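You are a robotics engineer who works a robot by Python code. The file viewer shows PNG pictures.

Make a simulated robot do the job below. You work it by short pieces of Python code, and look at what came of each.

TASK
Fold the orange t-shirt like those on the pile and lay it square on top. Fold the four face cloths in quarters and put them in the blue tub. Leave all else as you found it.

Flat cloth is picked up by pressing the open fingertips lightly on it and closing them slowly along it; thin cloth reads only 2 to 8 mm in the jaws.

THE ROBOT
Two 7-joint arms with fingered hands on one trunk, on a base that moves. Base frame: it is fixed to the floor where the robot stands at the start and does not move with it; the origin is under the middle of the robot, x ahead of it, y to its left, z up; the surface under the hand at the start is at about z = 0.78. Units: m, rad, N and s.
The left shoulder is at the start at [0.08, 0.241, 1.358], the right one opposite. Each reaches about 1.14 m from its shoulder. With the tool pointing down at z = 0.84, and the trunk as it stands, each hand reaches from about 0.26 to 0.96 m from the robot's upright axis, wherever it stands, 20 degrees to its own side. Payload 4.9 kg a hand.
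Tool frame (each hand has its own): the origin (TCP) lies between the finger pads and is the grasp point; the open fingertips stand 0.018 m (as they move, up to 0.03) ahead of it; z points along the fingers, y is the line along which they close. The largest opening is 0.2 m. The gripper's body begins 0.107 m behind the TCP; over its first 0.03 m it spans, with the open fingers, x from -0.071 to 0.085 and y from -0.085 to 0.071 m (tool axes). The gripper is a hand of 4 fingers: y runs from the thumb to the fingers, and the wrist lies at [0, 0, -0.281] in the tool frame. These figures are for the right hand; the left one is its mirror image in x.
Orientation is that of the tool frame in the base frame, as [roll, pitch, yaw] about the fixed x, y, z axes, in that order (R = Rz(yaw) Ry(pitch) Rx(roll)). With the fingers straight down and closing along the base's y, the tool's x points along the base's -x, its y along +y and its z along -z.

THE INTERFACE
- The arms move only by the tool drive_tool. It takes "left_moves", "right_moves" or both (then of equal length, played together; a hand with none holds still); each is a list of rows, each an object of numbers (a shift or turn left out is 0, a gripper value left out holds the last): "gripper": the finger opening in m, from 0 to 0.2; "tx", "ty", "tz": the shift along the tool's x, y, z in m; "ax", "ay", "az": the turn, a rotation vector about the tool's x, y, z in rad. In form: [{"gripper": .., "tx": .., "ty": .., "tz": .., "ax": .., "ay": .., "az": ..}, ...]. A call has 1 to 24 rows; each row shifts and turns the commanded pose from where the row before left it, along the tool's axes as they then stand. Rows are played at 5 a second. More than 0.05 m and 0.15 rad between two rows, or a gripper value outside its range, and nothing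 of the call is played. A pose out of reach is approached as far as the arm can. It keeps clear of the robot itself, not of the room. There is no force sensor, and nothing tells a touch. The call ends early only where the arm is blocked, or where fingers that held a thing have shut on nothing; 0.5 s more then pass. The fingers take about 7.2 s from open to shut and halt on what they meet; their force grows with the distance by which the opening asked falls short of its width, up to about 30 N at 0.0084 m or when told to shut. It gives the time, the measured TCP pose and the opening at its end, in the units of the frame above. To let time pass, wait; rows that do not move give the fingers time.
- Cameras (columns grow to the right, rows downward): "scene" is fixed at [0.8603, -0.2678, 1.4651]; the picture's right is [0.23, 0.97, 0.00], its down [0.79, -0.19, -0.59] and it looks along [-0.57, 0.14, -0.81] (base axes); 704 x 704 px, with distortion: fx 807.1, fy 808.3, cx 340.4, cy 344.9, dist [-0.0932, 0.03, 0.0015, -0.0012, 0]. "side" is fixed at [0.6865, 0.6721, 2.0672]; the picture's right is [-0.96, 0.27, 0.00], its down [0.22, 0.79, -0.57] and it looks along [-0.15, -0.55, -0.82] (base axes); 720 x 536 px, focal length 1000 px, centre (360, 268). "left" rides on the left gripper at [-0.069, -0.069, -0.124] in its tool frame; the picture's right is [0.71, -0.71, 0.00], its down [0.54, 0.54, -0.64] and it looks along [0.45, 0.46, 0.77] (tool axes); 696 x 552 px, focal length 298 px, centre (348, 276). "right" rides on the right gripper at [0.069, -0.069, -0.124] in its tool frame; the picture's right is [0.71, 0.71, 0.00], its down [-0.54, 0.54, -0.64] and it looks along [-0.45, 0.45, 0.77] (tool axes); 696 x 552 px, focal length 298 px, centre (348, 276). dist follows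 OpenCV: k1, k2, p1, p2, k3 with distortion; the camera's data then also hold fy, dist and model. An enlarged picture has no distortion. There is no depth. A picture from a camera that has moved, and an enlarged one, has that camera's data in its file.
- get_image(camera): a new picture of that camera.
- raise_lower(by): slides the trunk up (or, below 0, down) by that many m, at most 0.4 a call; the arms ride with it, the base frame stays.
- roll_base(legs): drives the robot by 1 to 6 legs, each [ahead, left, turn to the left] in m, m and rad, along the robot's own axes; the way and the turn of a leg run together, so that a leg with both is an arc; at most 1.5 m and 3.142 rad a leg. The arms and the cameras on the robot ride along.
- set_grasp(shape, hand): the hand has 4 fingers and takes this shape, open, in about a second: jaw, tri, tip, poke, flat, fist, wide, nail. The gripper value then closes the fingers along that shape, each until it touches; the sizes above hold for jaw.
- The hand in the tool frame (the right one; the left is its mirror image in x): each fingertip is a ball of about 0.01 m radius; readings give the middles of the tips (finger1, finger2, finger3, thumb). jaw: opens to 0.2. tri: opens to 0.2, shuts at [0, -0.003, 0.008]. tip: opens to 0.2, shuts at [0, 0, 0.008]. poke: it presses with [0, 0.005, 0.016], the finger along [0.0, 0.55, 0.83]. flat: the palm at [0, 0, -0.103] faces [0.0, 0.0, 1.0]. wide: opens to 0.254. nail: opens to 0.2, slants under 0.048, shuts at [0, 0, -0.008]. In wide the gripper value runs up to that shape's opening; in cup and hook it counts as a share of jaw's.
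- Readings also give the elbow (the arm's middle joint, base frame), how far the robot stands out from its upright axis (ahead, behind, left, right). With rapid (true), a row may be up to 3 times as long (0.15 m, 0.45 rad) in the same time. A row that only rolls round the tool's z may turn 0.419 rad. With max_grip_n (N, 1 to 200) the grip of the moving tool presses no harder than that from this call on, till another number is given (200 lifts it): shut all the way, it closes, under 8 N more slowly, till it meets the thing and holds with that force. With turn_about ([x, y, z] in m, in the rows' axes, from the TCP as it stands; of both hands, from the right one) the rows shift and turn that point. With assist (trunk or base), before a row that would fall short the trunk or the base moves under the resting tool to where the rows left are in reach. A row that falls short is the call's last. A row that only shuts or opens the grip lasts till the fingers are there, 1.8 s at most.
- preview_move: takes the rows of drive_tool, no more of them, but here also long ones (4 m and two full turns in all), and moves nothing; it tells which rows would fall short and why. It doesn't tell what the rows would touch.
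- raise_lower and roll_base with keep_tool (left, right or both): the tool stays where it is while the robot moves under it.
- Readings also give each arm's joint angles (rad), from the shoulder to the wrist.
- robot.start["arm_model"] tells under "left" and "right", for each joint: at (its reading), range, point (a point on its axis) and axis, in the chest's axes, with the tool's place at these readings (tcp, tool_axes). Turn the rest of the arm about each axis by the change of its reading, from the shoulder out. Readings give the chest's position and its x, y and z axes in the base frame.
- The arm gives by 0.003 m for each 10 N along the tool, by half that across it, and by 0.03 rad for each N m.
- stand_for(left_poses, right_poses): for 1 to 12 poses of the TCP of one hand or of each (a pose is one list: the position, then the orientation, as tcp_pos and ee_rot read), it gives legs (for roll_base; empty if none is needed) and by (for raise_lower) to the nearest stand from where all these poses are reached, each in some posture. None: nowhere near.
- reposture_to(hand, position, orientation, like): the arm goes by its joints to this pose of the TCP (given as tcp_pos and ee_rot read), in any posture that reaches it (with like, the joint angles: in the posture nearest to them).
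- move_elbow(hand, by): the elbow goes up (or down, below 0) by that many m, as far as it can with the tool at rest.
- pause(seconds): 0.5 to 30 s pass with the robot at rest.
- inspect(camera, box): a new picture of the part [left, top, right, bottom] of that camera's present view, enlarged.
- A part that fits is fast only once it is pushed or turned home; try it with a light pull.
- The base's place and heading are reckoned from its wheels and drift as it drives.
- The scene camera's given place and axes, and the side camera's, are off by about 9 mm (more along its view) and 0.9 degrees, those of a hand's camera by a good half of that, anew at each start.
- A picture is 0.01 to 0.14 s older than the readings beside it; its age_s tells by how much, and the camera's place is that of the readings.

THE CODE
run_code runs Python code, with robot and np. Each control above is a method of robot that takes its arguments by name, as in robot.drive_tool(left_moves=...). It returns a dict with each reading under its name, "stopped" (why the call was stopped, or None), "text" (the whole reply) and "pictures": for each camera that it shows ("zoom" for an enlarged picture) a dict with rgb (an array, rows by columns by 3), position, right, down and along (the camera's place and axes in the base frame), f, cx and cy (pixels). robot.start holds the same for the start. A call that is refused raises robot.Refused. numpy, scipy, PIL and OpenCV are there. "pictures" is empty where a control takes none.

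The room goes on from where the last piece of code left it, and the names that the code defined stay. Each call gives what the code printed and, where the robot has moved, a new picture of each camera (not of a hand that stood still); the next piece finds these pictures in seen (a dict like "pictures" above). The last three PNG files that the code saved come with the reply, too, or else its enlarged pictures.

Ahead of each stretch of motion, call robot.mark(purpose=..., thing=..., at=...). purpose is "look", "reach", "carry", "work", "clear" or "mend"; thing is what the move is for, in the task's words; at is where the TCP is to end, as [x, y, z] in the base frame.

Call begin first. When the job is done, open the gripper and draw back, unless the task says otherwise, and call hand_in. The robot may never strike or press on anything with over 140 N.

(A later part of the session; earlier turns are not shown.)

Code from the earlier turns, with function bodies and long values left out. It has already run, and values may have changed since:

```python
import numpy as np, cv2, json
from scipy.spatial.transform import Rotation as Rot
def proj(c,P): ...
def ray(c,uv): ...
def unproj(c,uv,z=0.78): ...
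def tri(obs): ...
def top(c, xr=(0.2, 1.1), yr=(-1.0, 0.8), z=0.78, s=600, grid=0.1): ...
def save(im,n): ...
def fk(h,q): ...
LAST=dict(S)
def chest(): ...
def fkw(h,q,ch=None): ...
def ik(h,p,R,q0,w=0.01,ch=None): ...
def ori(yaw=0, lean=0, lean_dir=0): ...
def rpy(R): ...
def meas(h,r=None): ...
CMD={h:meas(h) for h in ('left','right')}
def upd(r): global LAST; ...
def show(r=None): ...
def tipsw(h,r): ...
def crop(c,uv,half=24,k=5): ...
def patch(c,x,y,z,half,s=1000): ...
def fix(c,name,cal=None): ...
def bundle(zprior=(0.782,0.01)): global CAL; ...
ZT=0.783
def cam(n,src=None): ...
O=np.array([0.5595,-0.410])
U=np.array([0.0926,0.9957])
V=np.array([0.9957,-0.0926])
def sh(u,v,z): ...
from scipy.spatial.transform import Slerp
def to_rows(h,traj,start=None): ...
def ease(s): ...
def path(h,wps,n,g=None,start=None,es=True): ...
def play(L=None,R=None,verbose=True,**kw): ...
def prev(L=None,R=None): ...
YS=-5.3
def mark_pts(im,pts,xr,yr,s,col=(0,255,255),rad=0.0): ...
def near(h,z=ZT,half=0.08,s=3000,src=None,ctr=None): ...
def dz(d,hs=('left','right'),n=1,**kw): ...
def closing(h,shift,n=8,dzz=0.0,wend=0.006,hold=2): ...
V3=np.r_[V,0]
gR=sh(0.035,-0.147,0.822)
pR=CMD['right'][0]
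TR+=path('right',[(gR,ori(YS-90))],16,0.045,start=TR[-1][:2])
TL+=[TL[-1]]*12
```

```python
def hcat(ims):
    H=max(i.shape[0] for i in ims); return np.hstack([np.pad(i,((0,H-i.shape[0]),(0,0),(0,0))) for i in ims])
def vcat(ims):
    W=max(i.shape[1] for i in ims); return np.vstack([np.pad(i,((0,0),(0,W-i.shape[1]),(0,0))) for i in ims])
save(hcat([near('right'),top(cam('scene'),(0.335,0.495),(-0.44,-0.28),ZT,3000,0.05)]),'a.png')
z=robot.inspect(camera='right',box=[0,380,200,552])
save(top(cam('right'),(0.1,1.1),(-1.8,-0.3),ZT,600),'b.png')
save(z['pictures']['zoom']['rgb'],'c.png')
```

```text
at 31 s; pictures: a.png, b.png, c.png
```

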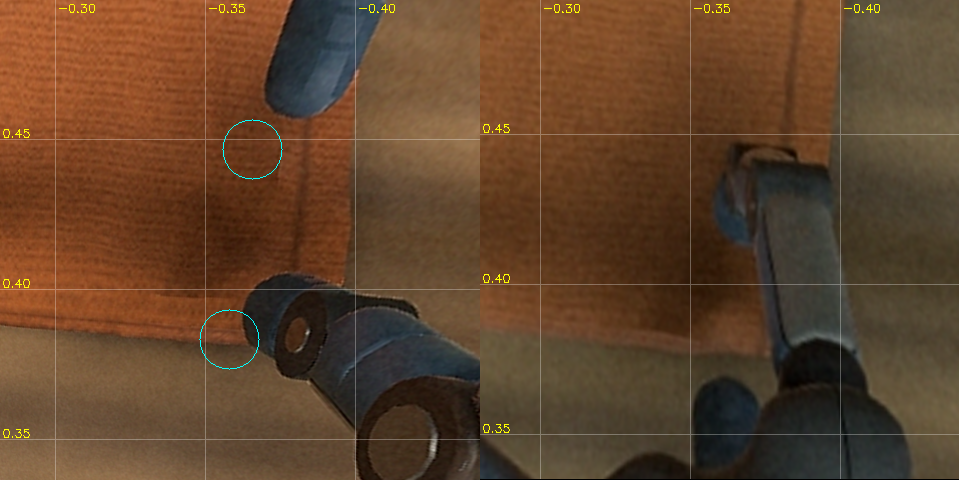

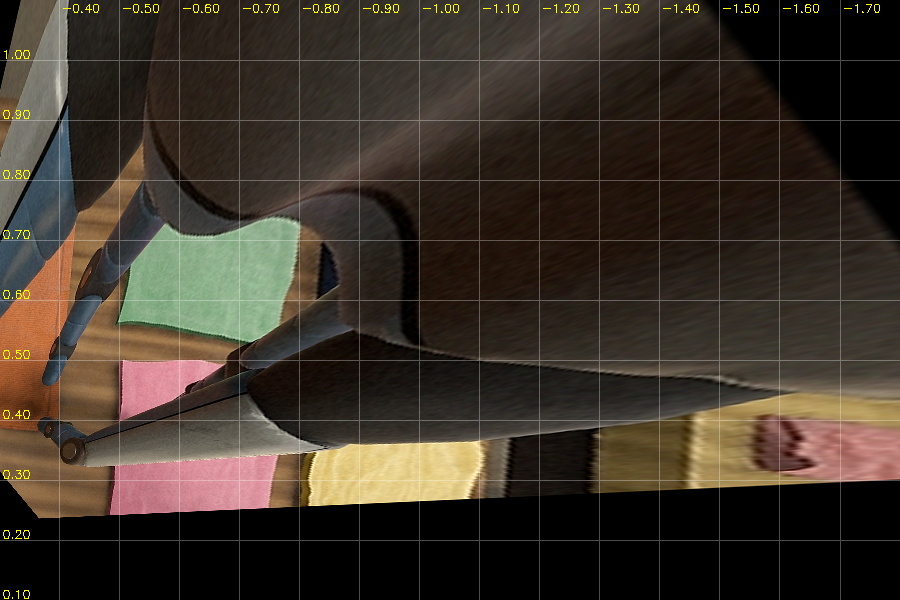

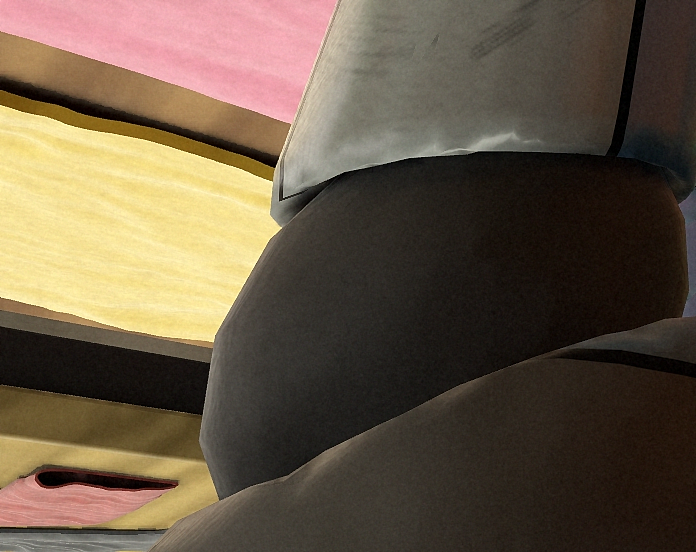

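```python
gR=np.array([0.419,-0.369,0.7975])
robot.mark(purpose='reach',thing='orange t-shirt',at=(gR+V3*0.017).tolist())
r=play(None,path('right',[(gR+[0,0,0.008],CMD['right'][1]),(gR,CMD['right'][1])],6))
r=play(None,closing('right',V3*0.017,9,0.0))
zr=robot.inspect(camera='right',box=[265,195,425,322])['pictures']['zoom']
```

```text
t 32.2 stopped None
left [ 0.3678 -0.0126  0.8284] err [-0.6 -0.3 -0.1] rot [-0. -0. -0.] grip 0.0139 q [0.496, 1.107, -2.002, 2.224, 0.948, -1.545, 1.747]
right [ 0.4178 -0.3682  0.8   ] err [-1.2  0.8  2.5] rot [ 0.2  0.1 -0.1] grip 0.045 q [1.655, 1.031, -2.068, 2.227, 0.857, -1.559, 0.812]
right tips [[0.1465, -0.0001, -0.0128], [-0.0014, 0.0317, 0.0074], [-0.1464, 0.0001, -0.0129], [0.0, -0.032, 0.0076]]
t 34.7 stopped None
left [ 0.3679 -0.0127  0.8282] err [-0.5 -0.4 -0.3] rot [-0. -0. -0.] grip 0.0139 q [0.496, 1.107, -2.002, 2.224, 0.948, -1.545, 1.747]
right [ 0.4347 -0.3698  0.799 ] err [-1.2  0.8  1.5] rot [ 0.2  0.3 -0.1] grip 0.0081 q [1.616, 1.021, -2.032, 2.189, 0.873, -1.564, 0.801]
right tips [[0.1157, -0.0006, 0.0058], [-0.0008, 0.006, 0.0035], [-0.1163, -0.0003, 0.0065], [0.0005, -0.0114, 0.0068]]
at 35 s; pictures: scene, right, side, 034_zoom.png
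```

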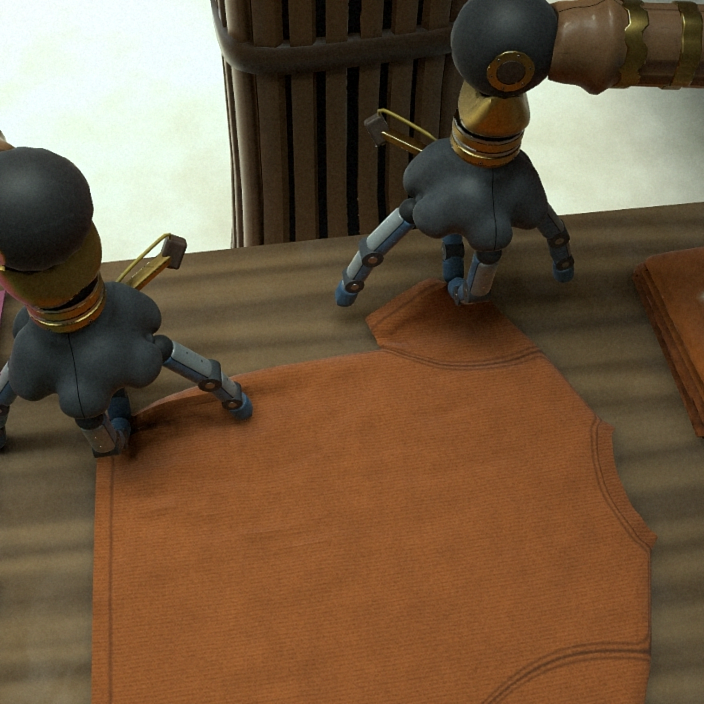

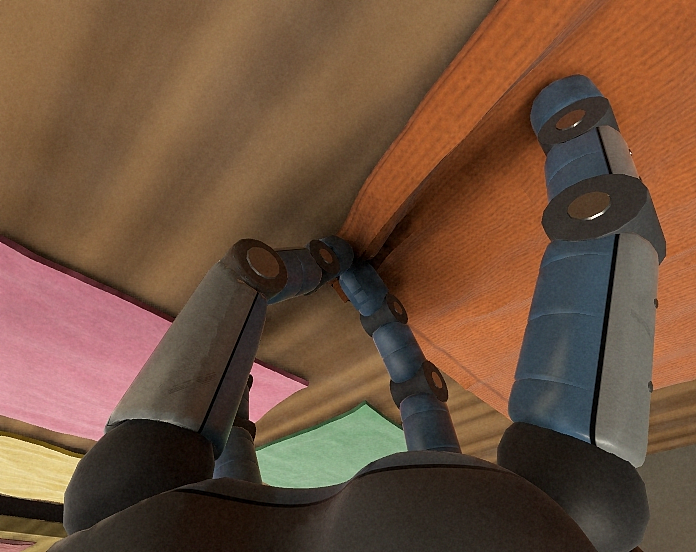

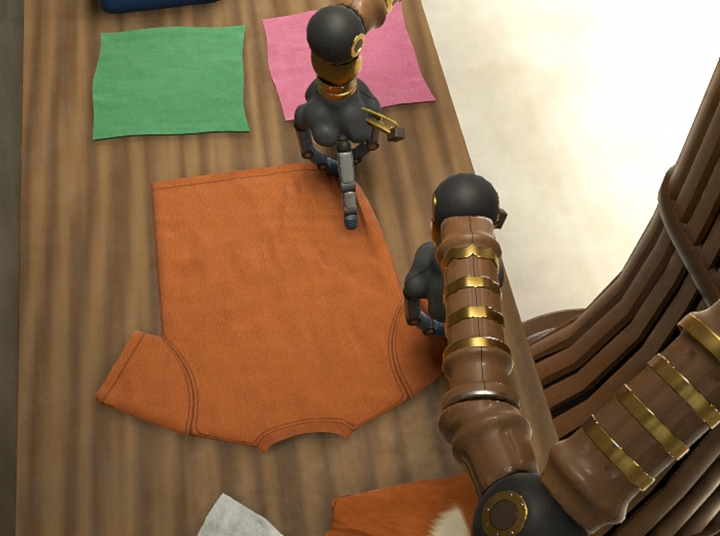

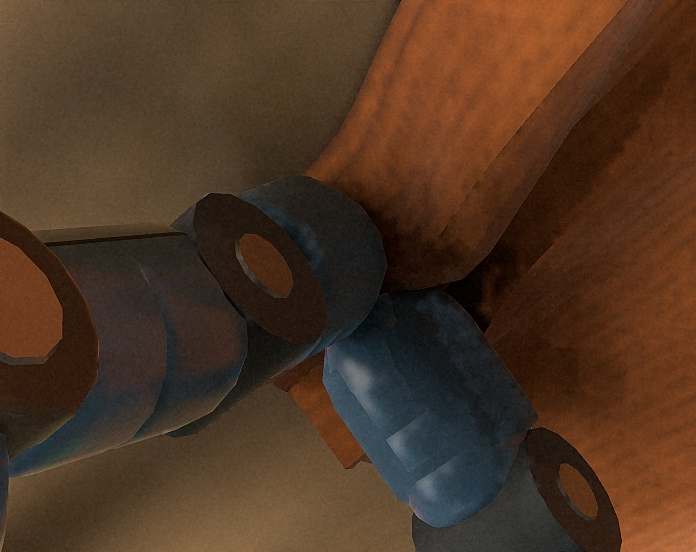

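```python
def uv_(p): d=np.array(p[:2])-O; return np.array([d@U,d@V])
show(); print(uv_(CMD['left'][0]),uv_(CMD['right'][0]))
uL,vL=uv_(CMD['left'][0]); uR,vR=uv_(CMD['right'][0])
WL=[(sh(uL,-0.098-0.133*np.cos(t),0.802+0.118*np.sin(t)),ori(YS-90)) for t in np.radians([30,55,80,105,130,150,168])]
WR=[(sh(uR,-0.126,0.815),ori(YS-90+14)),(sh(uR,-0.120,0.826),ori(YS-90+30)),(sh(uR,-0.104,0.836),ori(YS-90+35)),(sh(uR,-0.085,0.837),ori(YS-90+33)),(sh(uR,-0.068,0.832),ori(YS-90+25)),(sh(uR,-0.056,0.822),ori(YS-90+15))]
TL=path('left',WL,22); TR=path('right',WR,22)
robot.mark(purpose='work',thing='orange t-shirt',at=WL[-1][0].tolist())
r=play(TL,TR)
def views_(xr=(0.28,0.92),yr=(-0.48,0.16),z=ZT+0.005,s=900,names=('scene','side')):
    return hcat([top(cam(n),xr,yr,z,s,0.05) for n in names])
```

```text
t 34.7 stopped None
left [ 0.3679 -0.0127  0.8282] err [-0.5 -0.4 -0.3] rot [-0. -0. -0.] grip 0.0139 q [0.496, 1.107, -2.002, 2.224, 0.948, -1.545, 1.747]
right [ 0.4347 -0.3698  0.799 ] err [-1.2  0.8  1.5] rot [ 0.2  0.3 -0.1] grip 0.0081 q [1.616, 1.021, -2.032, 2.189, 0.873, -1.564, 0.801]
[ 0.3783 -0.2271] [ 0.0278 -0.1267]
t 39.6 stopped None
left [ 0.6258 -0.0366  0.8251] err [-0.7 -0.3 -1.4] rot [-0. -0. -0.] grip 0.0139 q [0.354, 1.185, -1.744, 1.595, 1.175, -1.419, 1.213]
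right [ 0.5053 -0.3762  0.8219] err [-1.   0.9 -0.1] rot [-0.   0.   0.1] grip 0.0081 q [1.431, 1.1, -1.909, 2.066, 0.998, -1.525, 0.56]
left tips [[-0.1156, 0.0003, 0.0072], [0.0001, 0.0078, 0.0018], [0.1143, -0.0006, 0.0068], [0.0001, -0.0106, 0.0046]]
right tips [[0.1157, -0.0006, 0.0058], [-0.0008, 0.006, 0.0035], [-0.1163, -0.0003, 0.0065], [0.0005, -0.0114, 0.0068]]
at 40 s; pictures: scene, right, left, side
```

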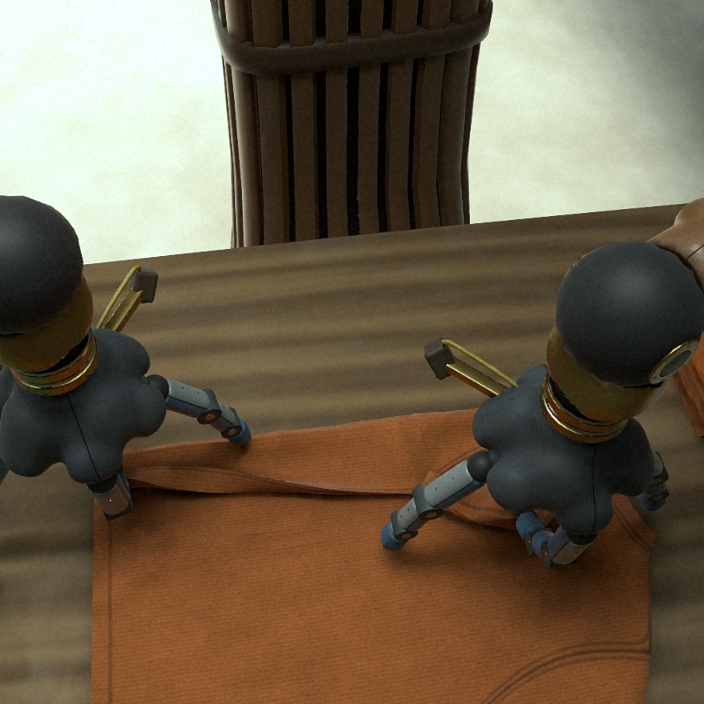

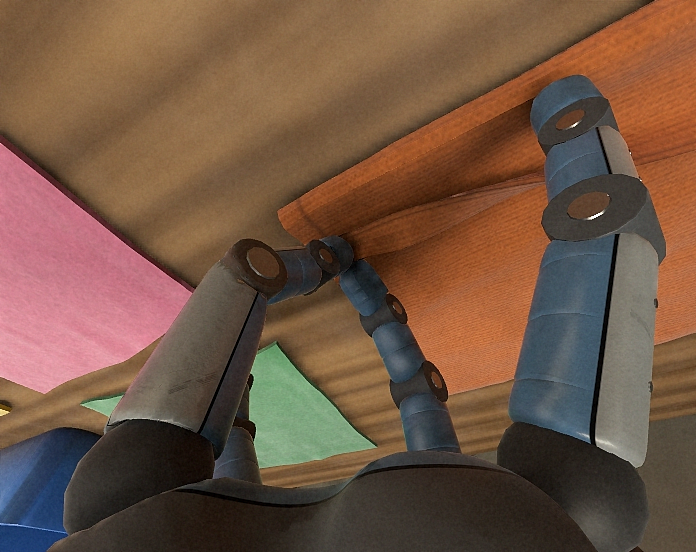

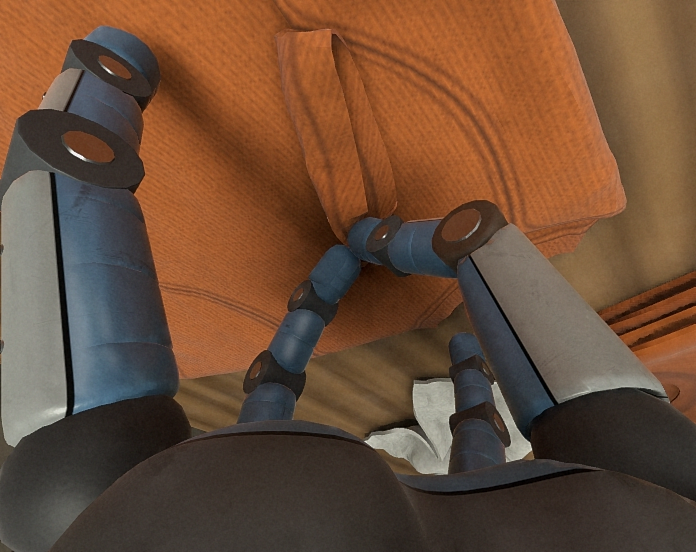

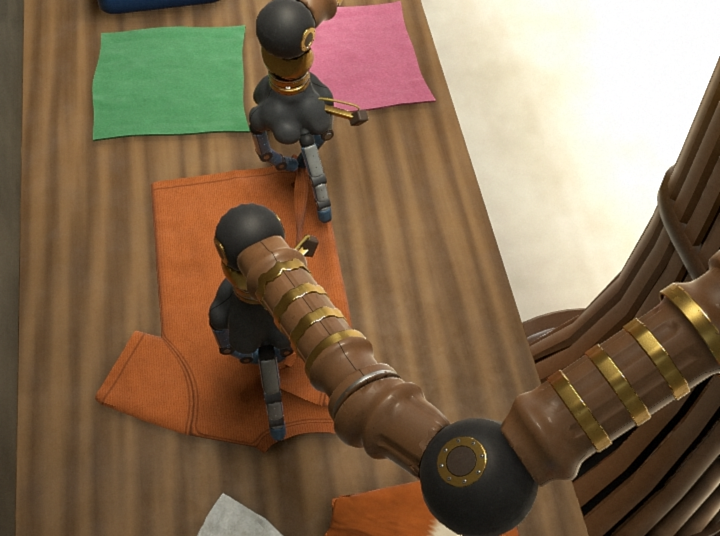

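```python
def stop_(c,ur=(-0.06,0.56),vr=(-0.2,0.32),z=ZT+0.004,s=1200,O_=None,U_=None,grid=0.05,lines=()):
    # view in a turned frame: up = +v, left = +u
    O_=O if O_ is None else np.array(O_); U_=U if U_ is None else np.array(U_); V_=np.array([U_[1],-U_[0]])
    H=int(round((vr[1]-vr[0])*s)); W=int(round((ur[1]-ur[0])*s))
    vv,uu=np.meshgrid(vr[1]-(np.arange(H)+.5)/s,ur[1]-(np.arange(W)+.5)/s,indexing='ij')
    P=np.concatenate([O_+uu[...,None]*U_+vv[...,None]*V_,np.full((H,W,1),z)],-1)
    uv=proj(c,P).astype(np.float32); im=cv2.remap(np.ascontiguousarray(c['rgb']),uv[...,0],uv[...,1],cv2.INTER_CUBIC); ov=im.copy()
    for v in np.arange(np.ceil(vr[0]/grid)*grid,vr[1],grid):
        q=int((vr[1]-v)*s); cv2.line(ov,(0,q),(W,q),(255,255,255),1)
        for t in (im,ov): cv2.putText(t,'%.2f'%v,(2,q-2),0,0.4,(255,255,0),1)
    for u in np.arange(np.ceil(ur[0]/grid)*grid,ur[1],grid):
        q=int((ur[1]-u)*s); cv2.line(ov,(q,0),(q,H),(255,255,255),1)
        for t in (im,ov): cv2.putText(t,'%.2f'%u,(q+2,12),0,0.4,(255,255,0),1)
    im=cv2.addWeighted(im,0.75,ov,0.25,0)
    for v in lines:
        q=int((vr[1]-v)*s); cv2.line(im,(0,q),(W,q),(0,255,255),1)
    return im
LN=(-0.0975,0.0975)
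save(hcat([stop_(cam('scene'),lines=LN),stop_(cam('side'),lines=LN)]),'a.png')
save(hcat([stop_(cam('left'),lines=LN),stop_(cam('right'),lines=LN)]),'b.png')
```

```text
at 40 s; pictures: a.png, b.png
```

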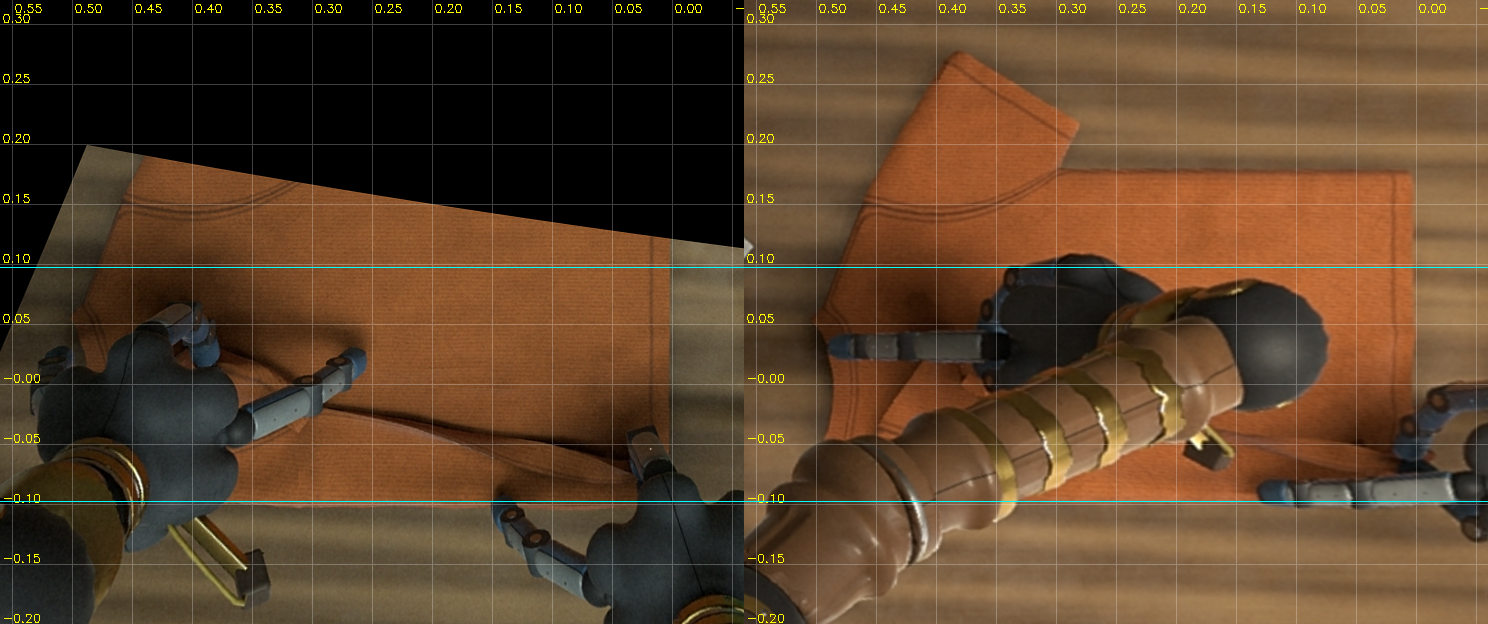

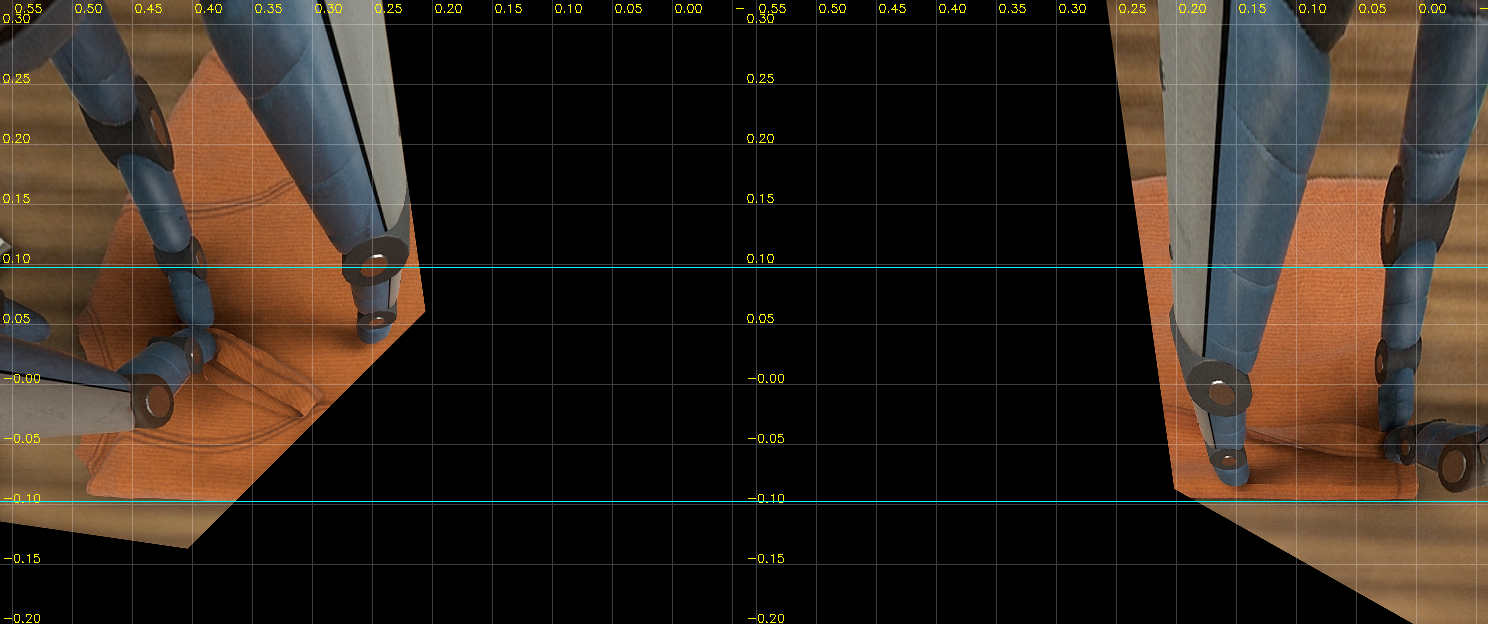

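```python
def opening(h,shift,w1,n,R1=None,w0=0.008):
    p,R=CMD[h]; out=[]; Q=Slerp([0,1],Rot.from_matrix([R,R if R1 is None else R1]))
    for i in range(1,n+1): out.append((p+np.array(shift)*i/n,Q(i/n).as_matrix(),w0+(w1-w0)*i/n))
    return out
robot.mark(purpose='work',thing='orange t-shirt',at=(CMD['left'][0]+V3*0.025+[0,0,-0.011]).tolist())
TL=path('left',[(CMD['left'][0]+V3*0.003+[0,0,-0.011],CMD['left'][1])],3)
TR=path('right',[(CMD['right'][0]+V3*0.002+[0,0,-0.007],ori(YS-90+8))],3)
def opening(h,shift,w1,n,R1=None,w0=0.008,start=None):
    p,R=start or CMD[h]; out=[]; Q=Slerp([0,1],Rot.from_matrix([R,R if R1 is None else R1]))
    for i in range(1,n+1): out.append((p+np.array(shift)*i/n,Q(i/n).as_matrix(),w0+(w1-w0)*i/n))
    return out
TL+=opening('left',V3*0.024,0.045,7,start=TL[-1][:2]); TR+=opening('right',V3*0.024,0.045,7,start=TR[-1][:2])
r=play(TL,TR)
```

```text
t 42.2 stopped None
left [ 0.6529 -0.039   0.8148] err [-0.5 -0.2 -0.7] rot [-0. -0. -0.] grip 0.0459 q [0.319, 1.185, -1.733, 1.494, 1.19, -1.389, 1.15]
right [ 0.5313 -0.3792  0.8152] err [-0.9  0.3  0.2] rot [0.2 0.2 0.2] grip 0.0459 q [1.388, 1.065, -1.861, 1.988, 0.998, -1.539, 0.634]
left tips [[-0.1419, 0.0006, -0.0099], [0.0004, 0.0319, 0.0083], [0.1446, 0.0002, -0.0124], [0.0002, -0.0323, 0.008]]
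right tips [[0.144, 0.0, -0.0118], [-0.0001, 0.0318, 0.0082], [-0.1471, -0.0002, -0.0124], [-0.0004, -0.0327, 0.0078]]
at 42 s; pictures: scene, right, left, side
```

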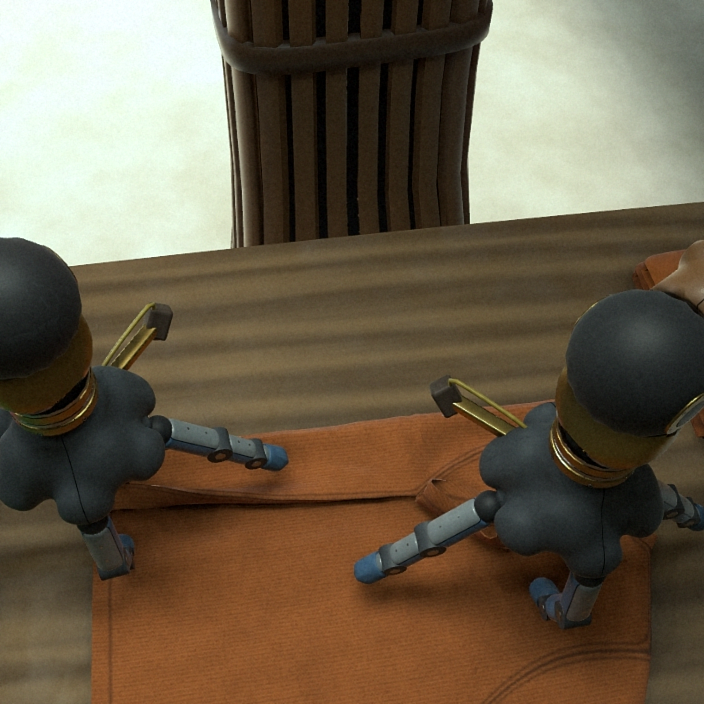

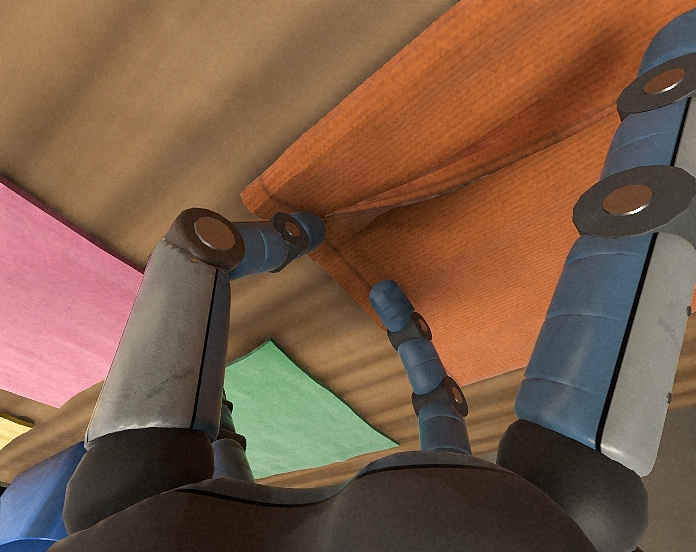

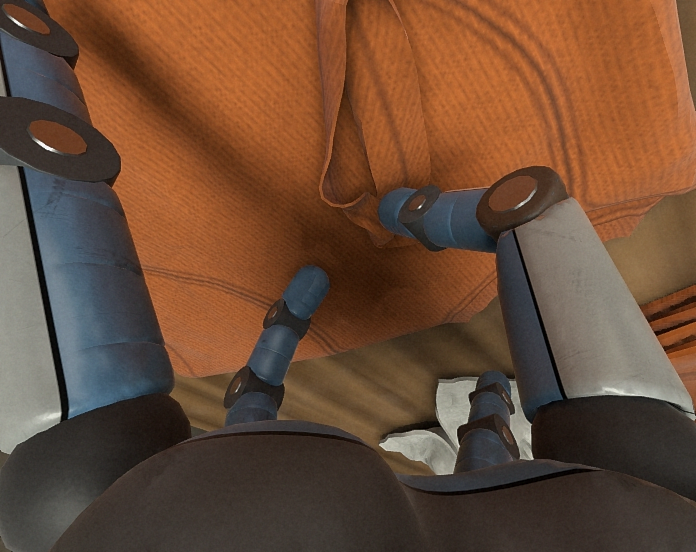

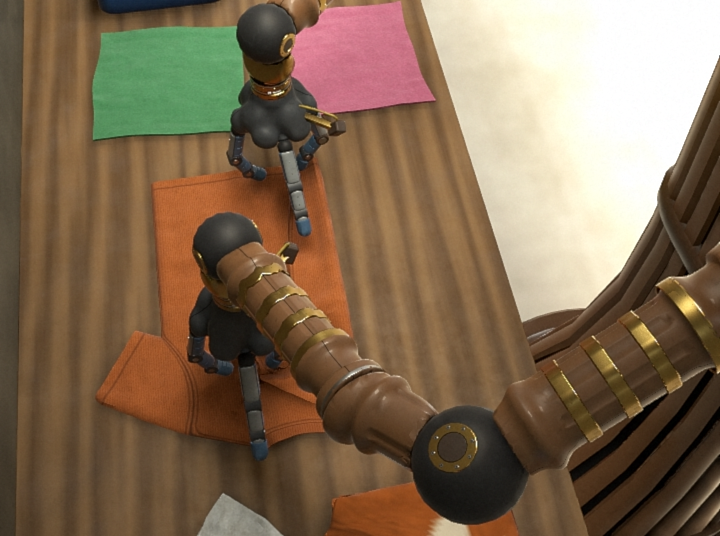

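```python
pL=CMD['left'][0]; pR=CMD['right'][0]; RL=CMD['left'][1]; RR=CMD['right'][1]
WL=[(np.r_[(pL+V3*0.012)[:2],0.809],RL),(np.r_[(pL+V3*0.045)[:2],0.808],RL),(np.r_[(pL+V3*0.065)[:2],0.815],RL),(np.r_[(pL+V3*0.085)[:2],0.85],RL)]
WR=[(np.r_[(pR+V3*0.012)[:2],0.809],RR),(np.r_[(pR+V3*0.04)[:2],0.808],RR),(np.r_[(pR+V3*0.06)[:2],0.815],RR),(np.r_[(pR+V3*0.085)[:2],0.85],ori(YS-90))]
robot.mark(purpose='work',thing='orange t-shirt',at=WL[-1][0].tolist())
r=play(path('left',WL,12),path('right',WR,12))
for n in ('scene','side','left','right'): seen[n]=robot.get_image(camera=n)['pictures'][n]
save(vcat([hcat([stop_(cam('scene'),lines=LN),stop_(cam('side'),lines=LN)]),hcat([stop_(cam('left'),lines=LN),stop_(cam('right'),lines=LN)])]),'a.png')
```

```text
t 45.4 stopped None
left [ 0.7382 -0.0468  0.8486] err [ 0.2 -0.2 -1.4] rot [-0. -0. -0.] grip 0.0462 q [0.206, 1.248, -1.646, 1.229, 1.286, -1.395, 0.967]
right [ 0.6161 -0.3871  0.8496] err [-0.7  0.3 -0.4] rot [0.1 0.3 0.1] grip 0.0459 q [1.211, 1.096, -1.689, 1.803, 1.084, -1.576, 0.71]
left tips [[-0.1425, -0.0001, -0.0106], [0.0004, 0.0319, 0.0083], [0.1465, 0.0005, -0.0135], [0.0002, -0.0323, 0.008]]
right tips [[0.1452, 0.0, -0.0133], [-0.0005, 0.034, 0.0079], [-0.1471, -0.0002, -0.0124], [-0.0004, -0.0327, 0.0078]]
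at 45 s; pictures: scene, right, left, side, a.png
```

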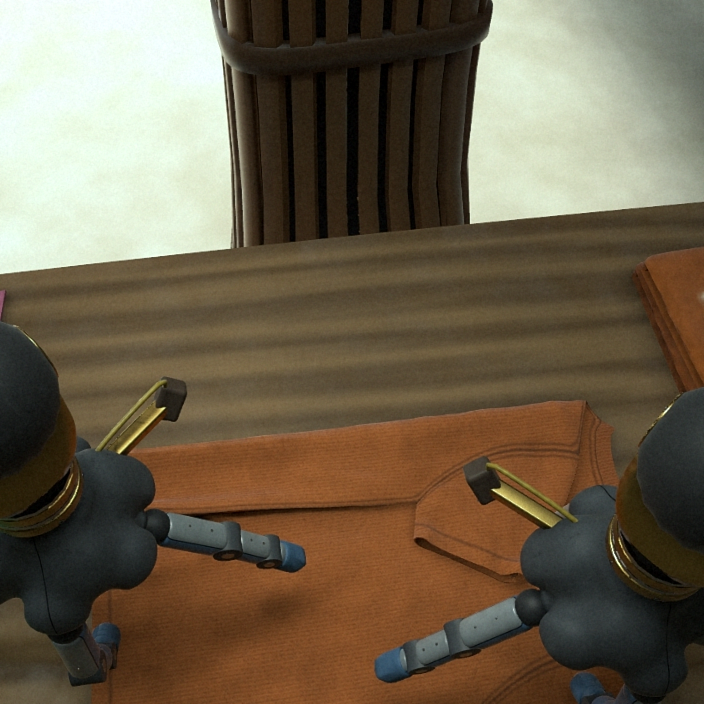

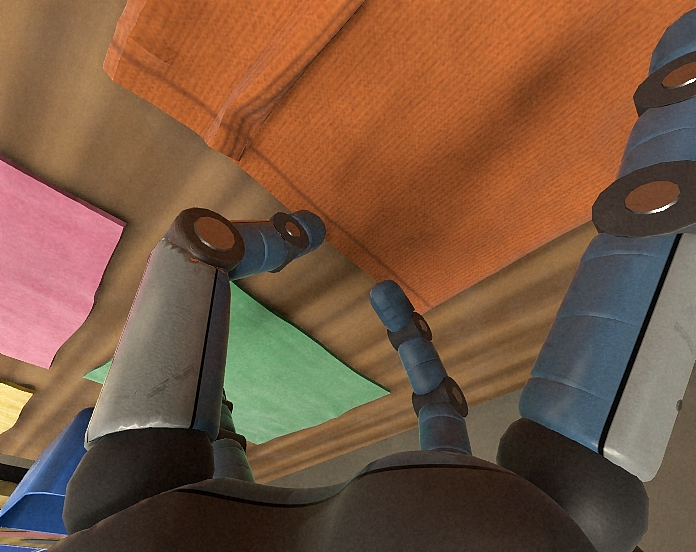

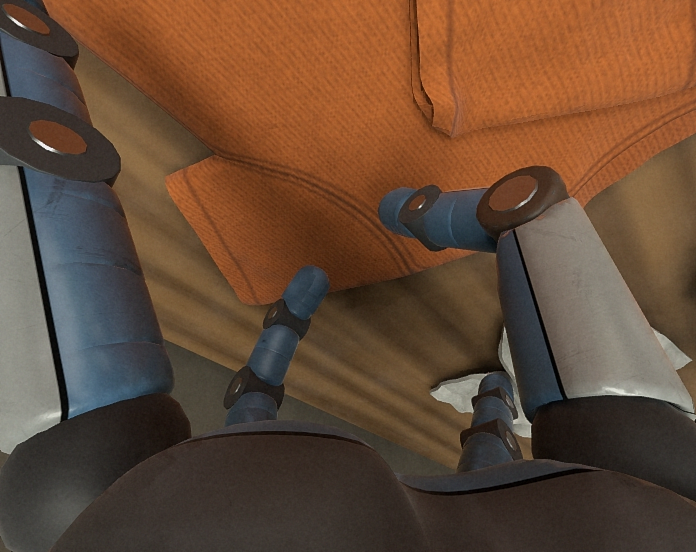

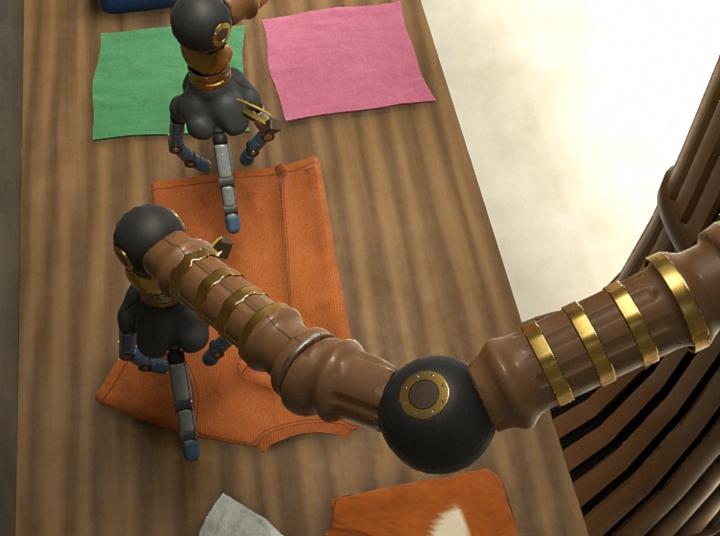

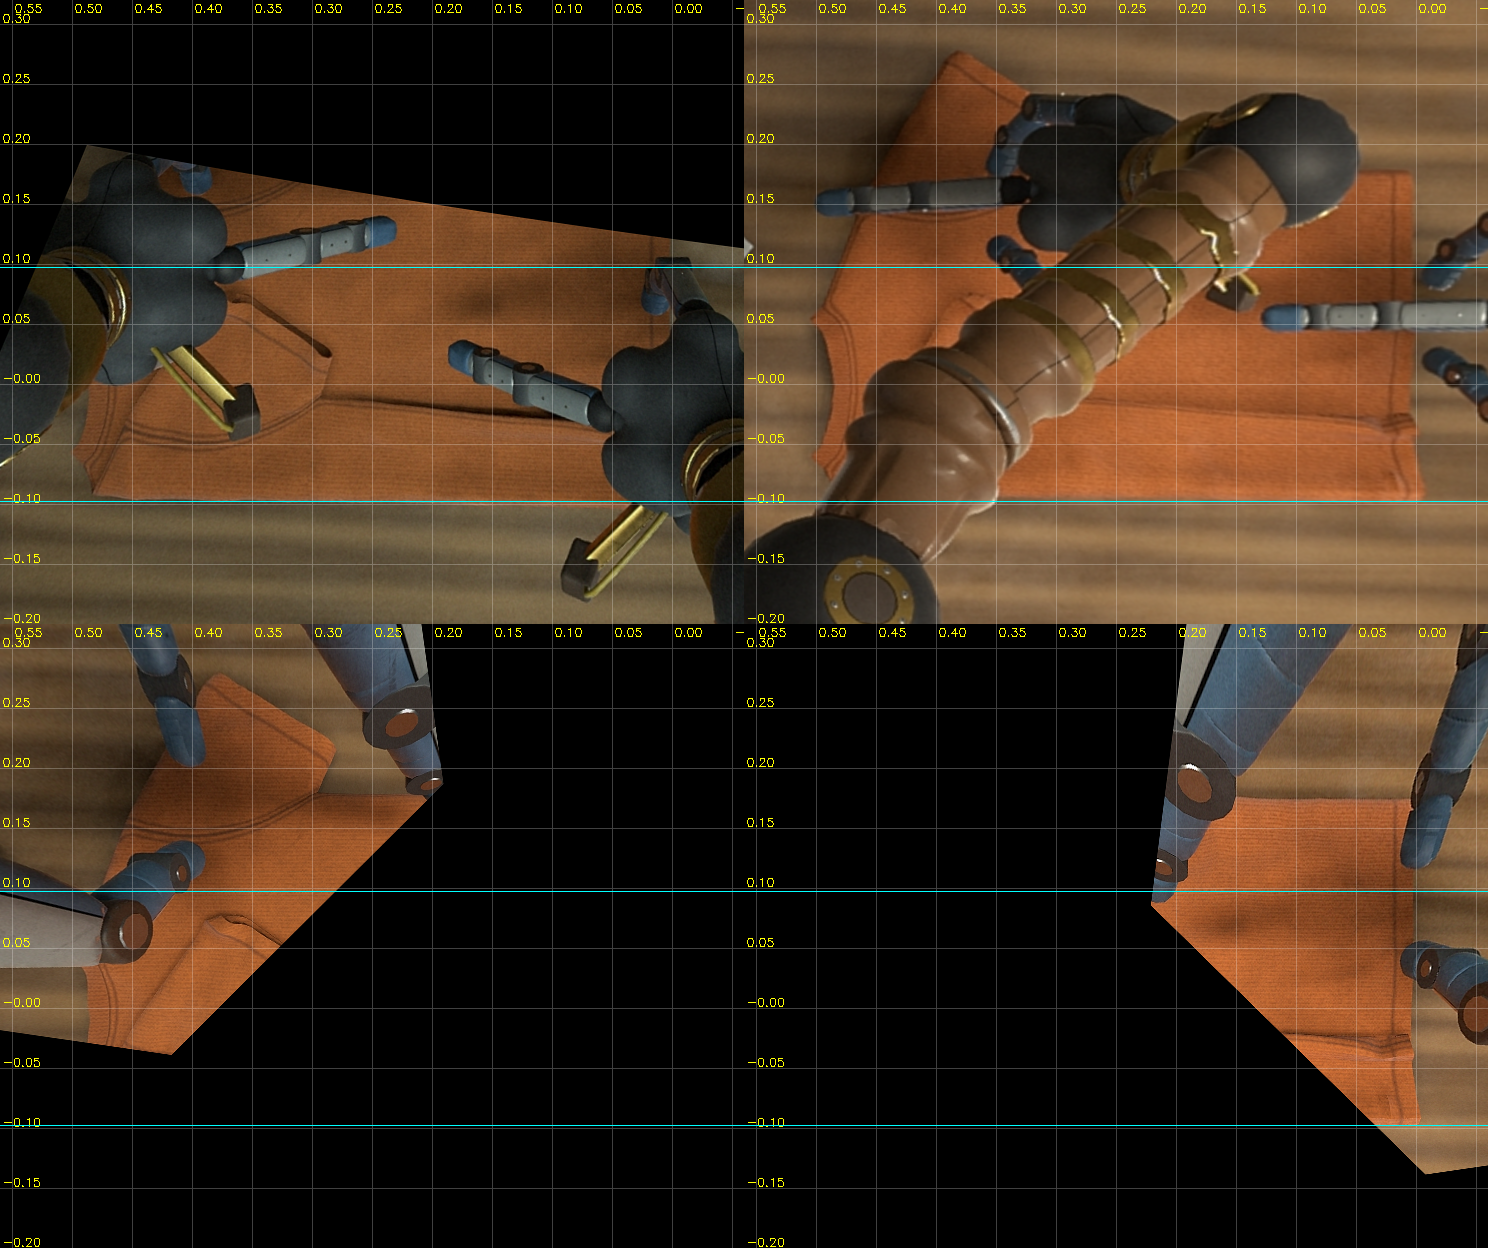

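```python
gL=sh(0.376,0.2425,0.7975); gR=sh(0.030,0.141,0.7975)
TL=path('left',[(gL+[0,0,0.03],ori(YS-90)),(gL,ori(YS-90))],12,0.035); TR=path('right',[(gR+[0,0,0.03],ori(YS-90)),(gR,ori(YS-90))],12,0.04)
r=prev(TL,TR)
for d in (0,-0.05,-0.1,-0.15):
    c_,A_=chest(); print(d,ik('left',gL,ori(YS-90),np.array(LAST['left_joint angles']),ch=(c_+[0,0,d],A_)))
```

```text
every row is in reach
left fingertips at the last pose, as now bent (base frame): [[0.822, -0.2, 0.807], [0.867, -0.061, 0.789], [0.849, 0.089, 0.811], [0.804, -0.055, 0.789]]
right fingertips at the last pose, as now bent (base frame): [[0.715, -0.247, 0.81], [0.735, -0.395, 0.789], [0.688, -0.538, 0.81], [0.67, -0.389, 0.789]]
0 (array([-0.1687,  1.2256, -1.5364,  0.4115,  1.3961, -1.2686,  0.5086]), np.float64(2.7587847359736447e-05), np.float64(8.079423422932101e-05))
-0.05 (array([-0.0657,  1.2766, -1.5528,  0.6251,  1.3802, -1.3435,  0.6176]), np.float64(1.029479572323702e-05), np.float64(3.141188089322958e-05))
-0.1 (array([-0.0131,  1.3294, -1.5464,  0.7417,  1.3876, -1.4096,  0.6744]), np.float64(6.561124944415188e-06), np.float64(2.1235212331412163e-05))
-0.15 (array([ 0.0188,  1.3829, -1.5303,  0.8167,  1.4049, -1.4715,  0.7101]), np.float64(4.912629760752708e-06), np.float64(1.700619078254501e-05))
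at 45 s; pictures: scene, side
```

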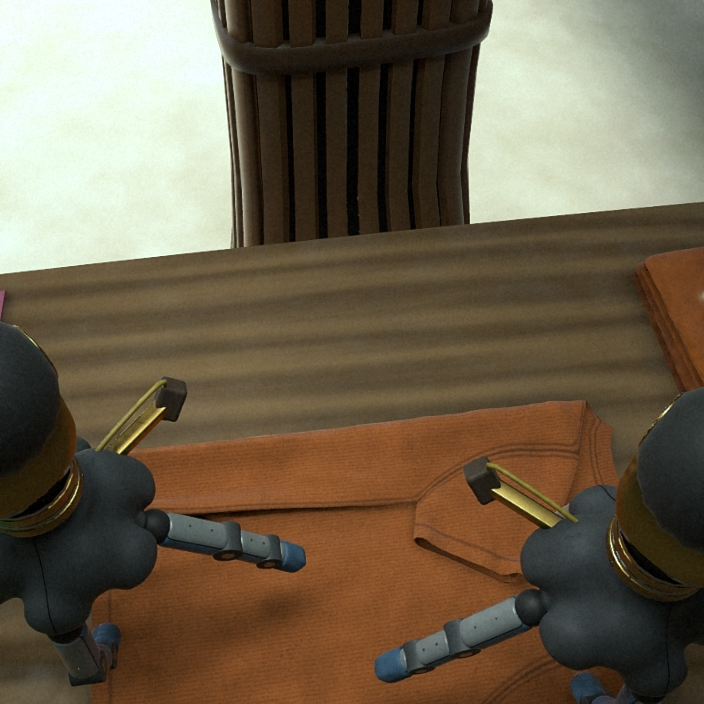

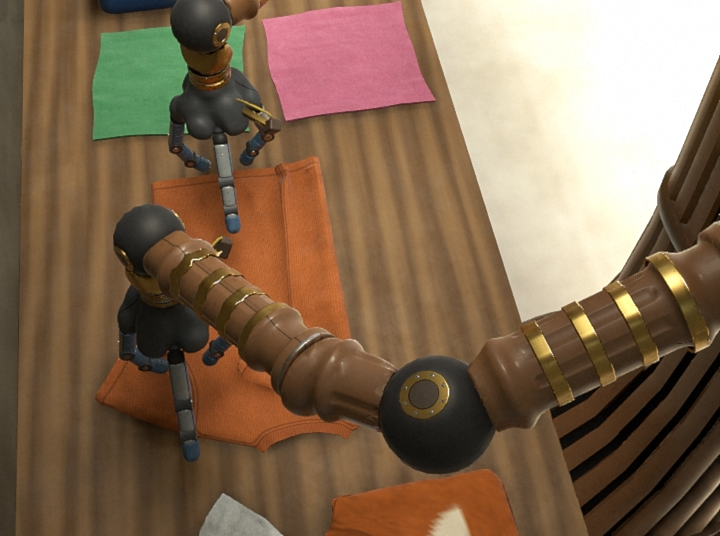

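```python
gR=sh(0.033,0.141,0.7975); gL=sh(0.376,0.2425,0.7985)
TL=path('left',[(gL+[-0.008,0,0.025],ori(YS-90)),(gL,ori(YS-90))],12,0.035); TR=path('right',[(gR+[-0.008,0,0.025],ori(YS-90)),(gR,ori(YS-90))],12,0.04)
robot.mark(purpose='reach',thing='orange t-shirt',at=gL.tolist())
r=play(TL,TR)
def fresh(names=('scene','side','left','right')):
    global seen
    seen=dict(seen)
    for n in names: seen[n]=robot.get_image(camera=n)['pictures'][n]
fresh(('left','right'))
save(hcat([near('left'),near('right')]),'a.png')
```

```text
t 48.2 stopped None
left [ 0.8353 -0.0586  0.8002] err [-0.5 -0.5  1.7] rot [-0.1  0.1 -0. ] grip 0.0353 q [-0.148, 1.22, -1.504, 0.449, 1.358, -1.283, 0.525]
right [ 0.7014 -0.39    0.8   ] err [-1.5  0.2  2.5] rot [0.1 0.3 0.2] grip 0.04 q [1.009, 1.073, -1.627, 1.463, 1.082, -1.473, 0.581]
left tips [[-0.1457, -0.0001, -0.0136], [-0.0003, 0.026, 0.0078], [0.1455, -0.0003, -0.013], [-0.0006, -0.027, 0.0078]]
right tips [[0.1452, 0.0, -0.0133], [0.0, 0.0286, 0.008], [-0.143, -0.0002, -0.0105], [0.0002, -0.0287, 0.0077]]
at 48 s; pictures: scene, right, left, side, a.png
```

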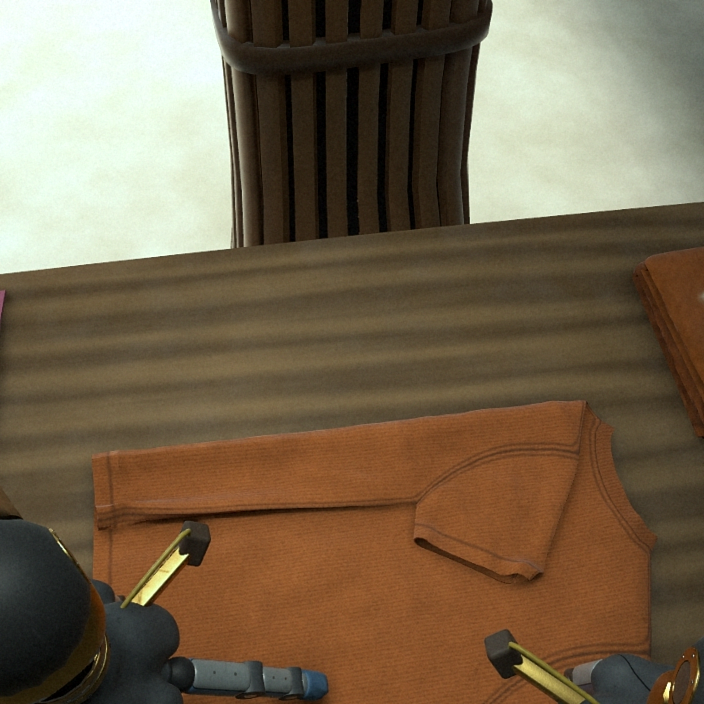

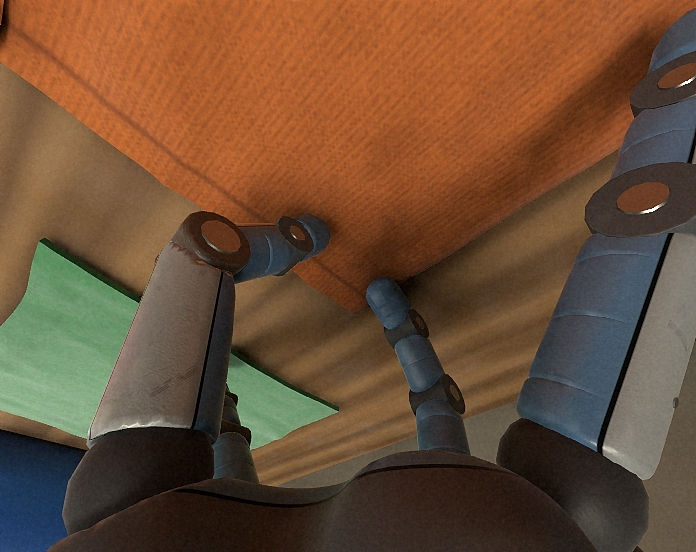

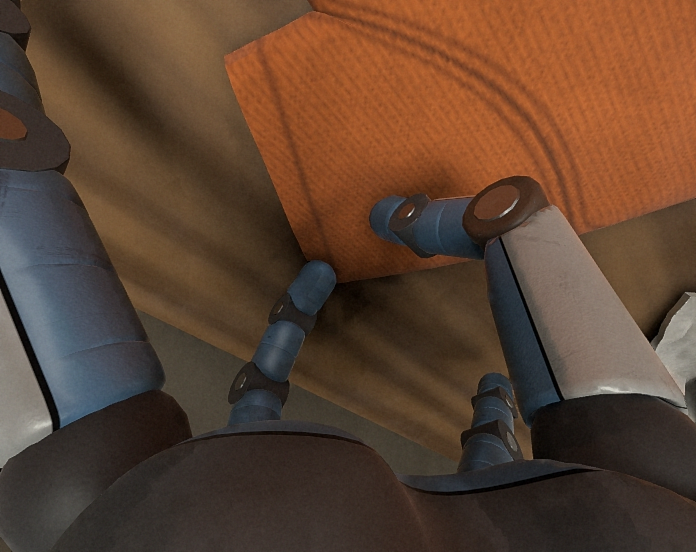

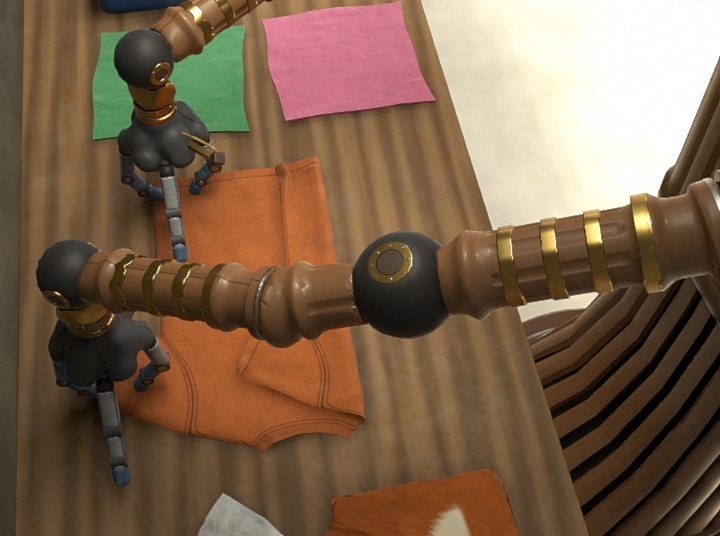

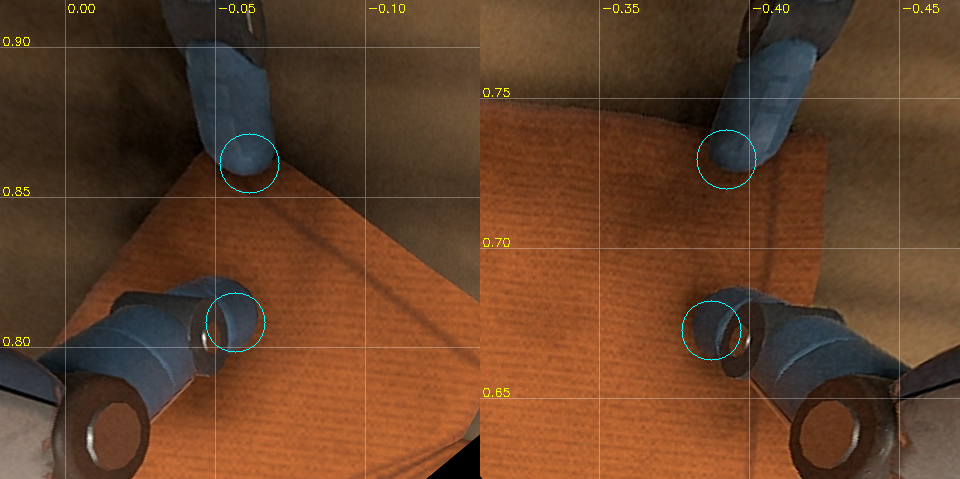

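```python
robot.mark(purpose='reach',thing='orange t-shirt',at=(CMD['left'][0]-V3*0.013).tolist())
r=play(closing('left',-V3*0.013,8,-0.0005),closing('right',-V3*0.015,8,0.0))
```

```text
t 50.9 stopped None
left [ 0.8227 -0.0574  0.797 ] err [-0.1 -0.5 -1. ] rot [-0. -0. -0.] grip 0.0201 q [-0.07, 1.206, -1.529, 0.613, 1.321, -1.295, 0.618]
right [ 0.6871 -0.3889  0.7988] err [-0.9 -0.1  1.3] rot [0.  0.2 0.1] grip 0.0115 q [1.045, 1.07, -1.651, 1.515, 1.073, -1.475, 0.606]
left tips [[-0.116, -0.0001, 0.0058], [0.0003, 0.0075, 0.0001], [0.1169, 0.0002, 0.007], [0.0, -0.012, 0.004]]
right tips [[0.1157, 0.0006, 0.0061], [-0.0006, 0.0076, 0.0031], [-0.1162, -0.0001, 0.0059], [-0.0001, -0.0117, 0.0064]]
at 51 s; pictures: scene, right, left, side
```

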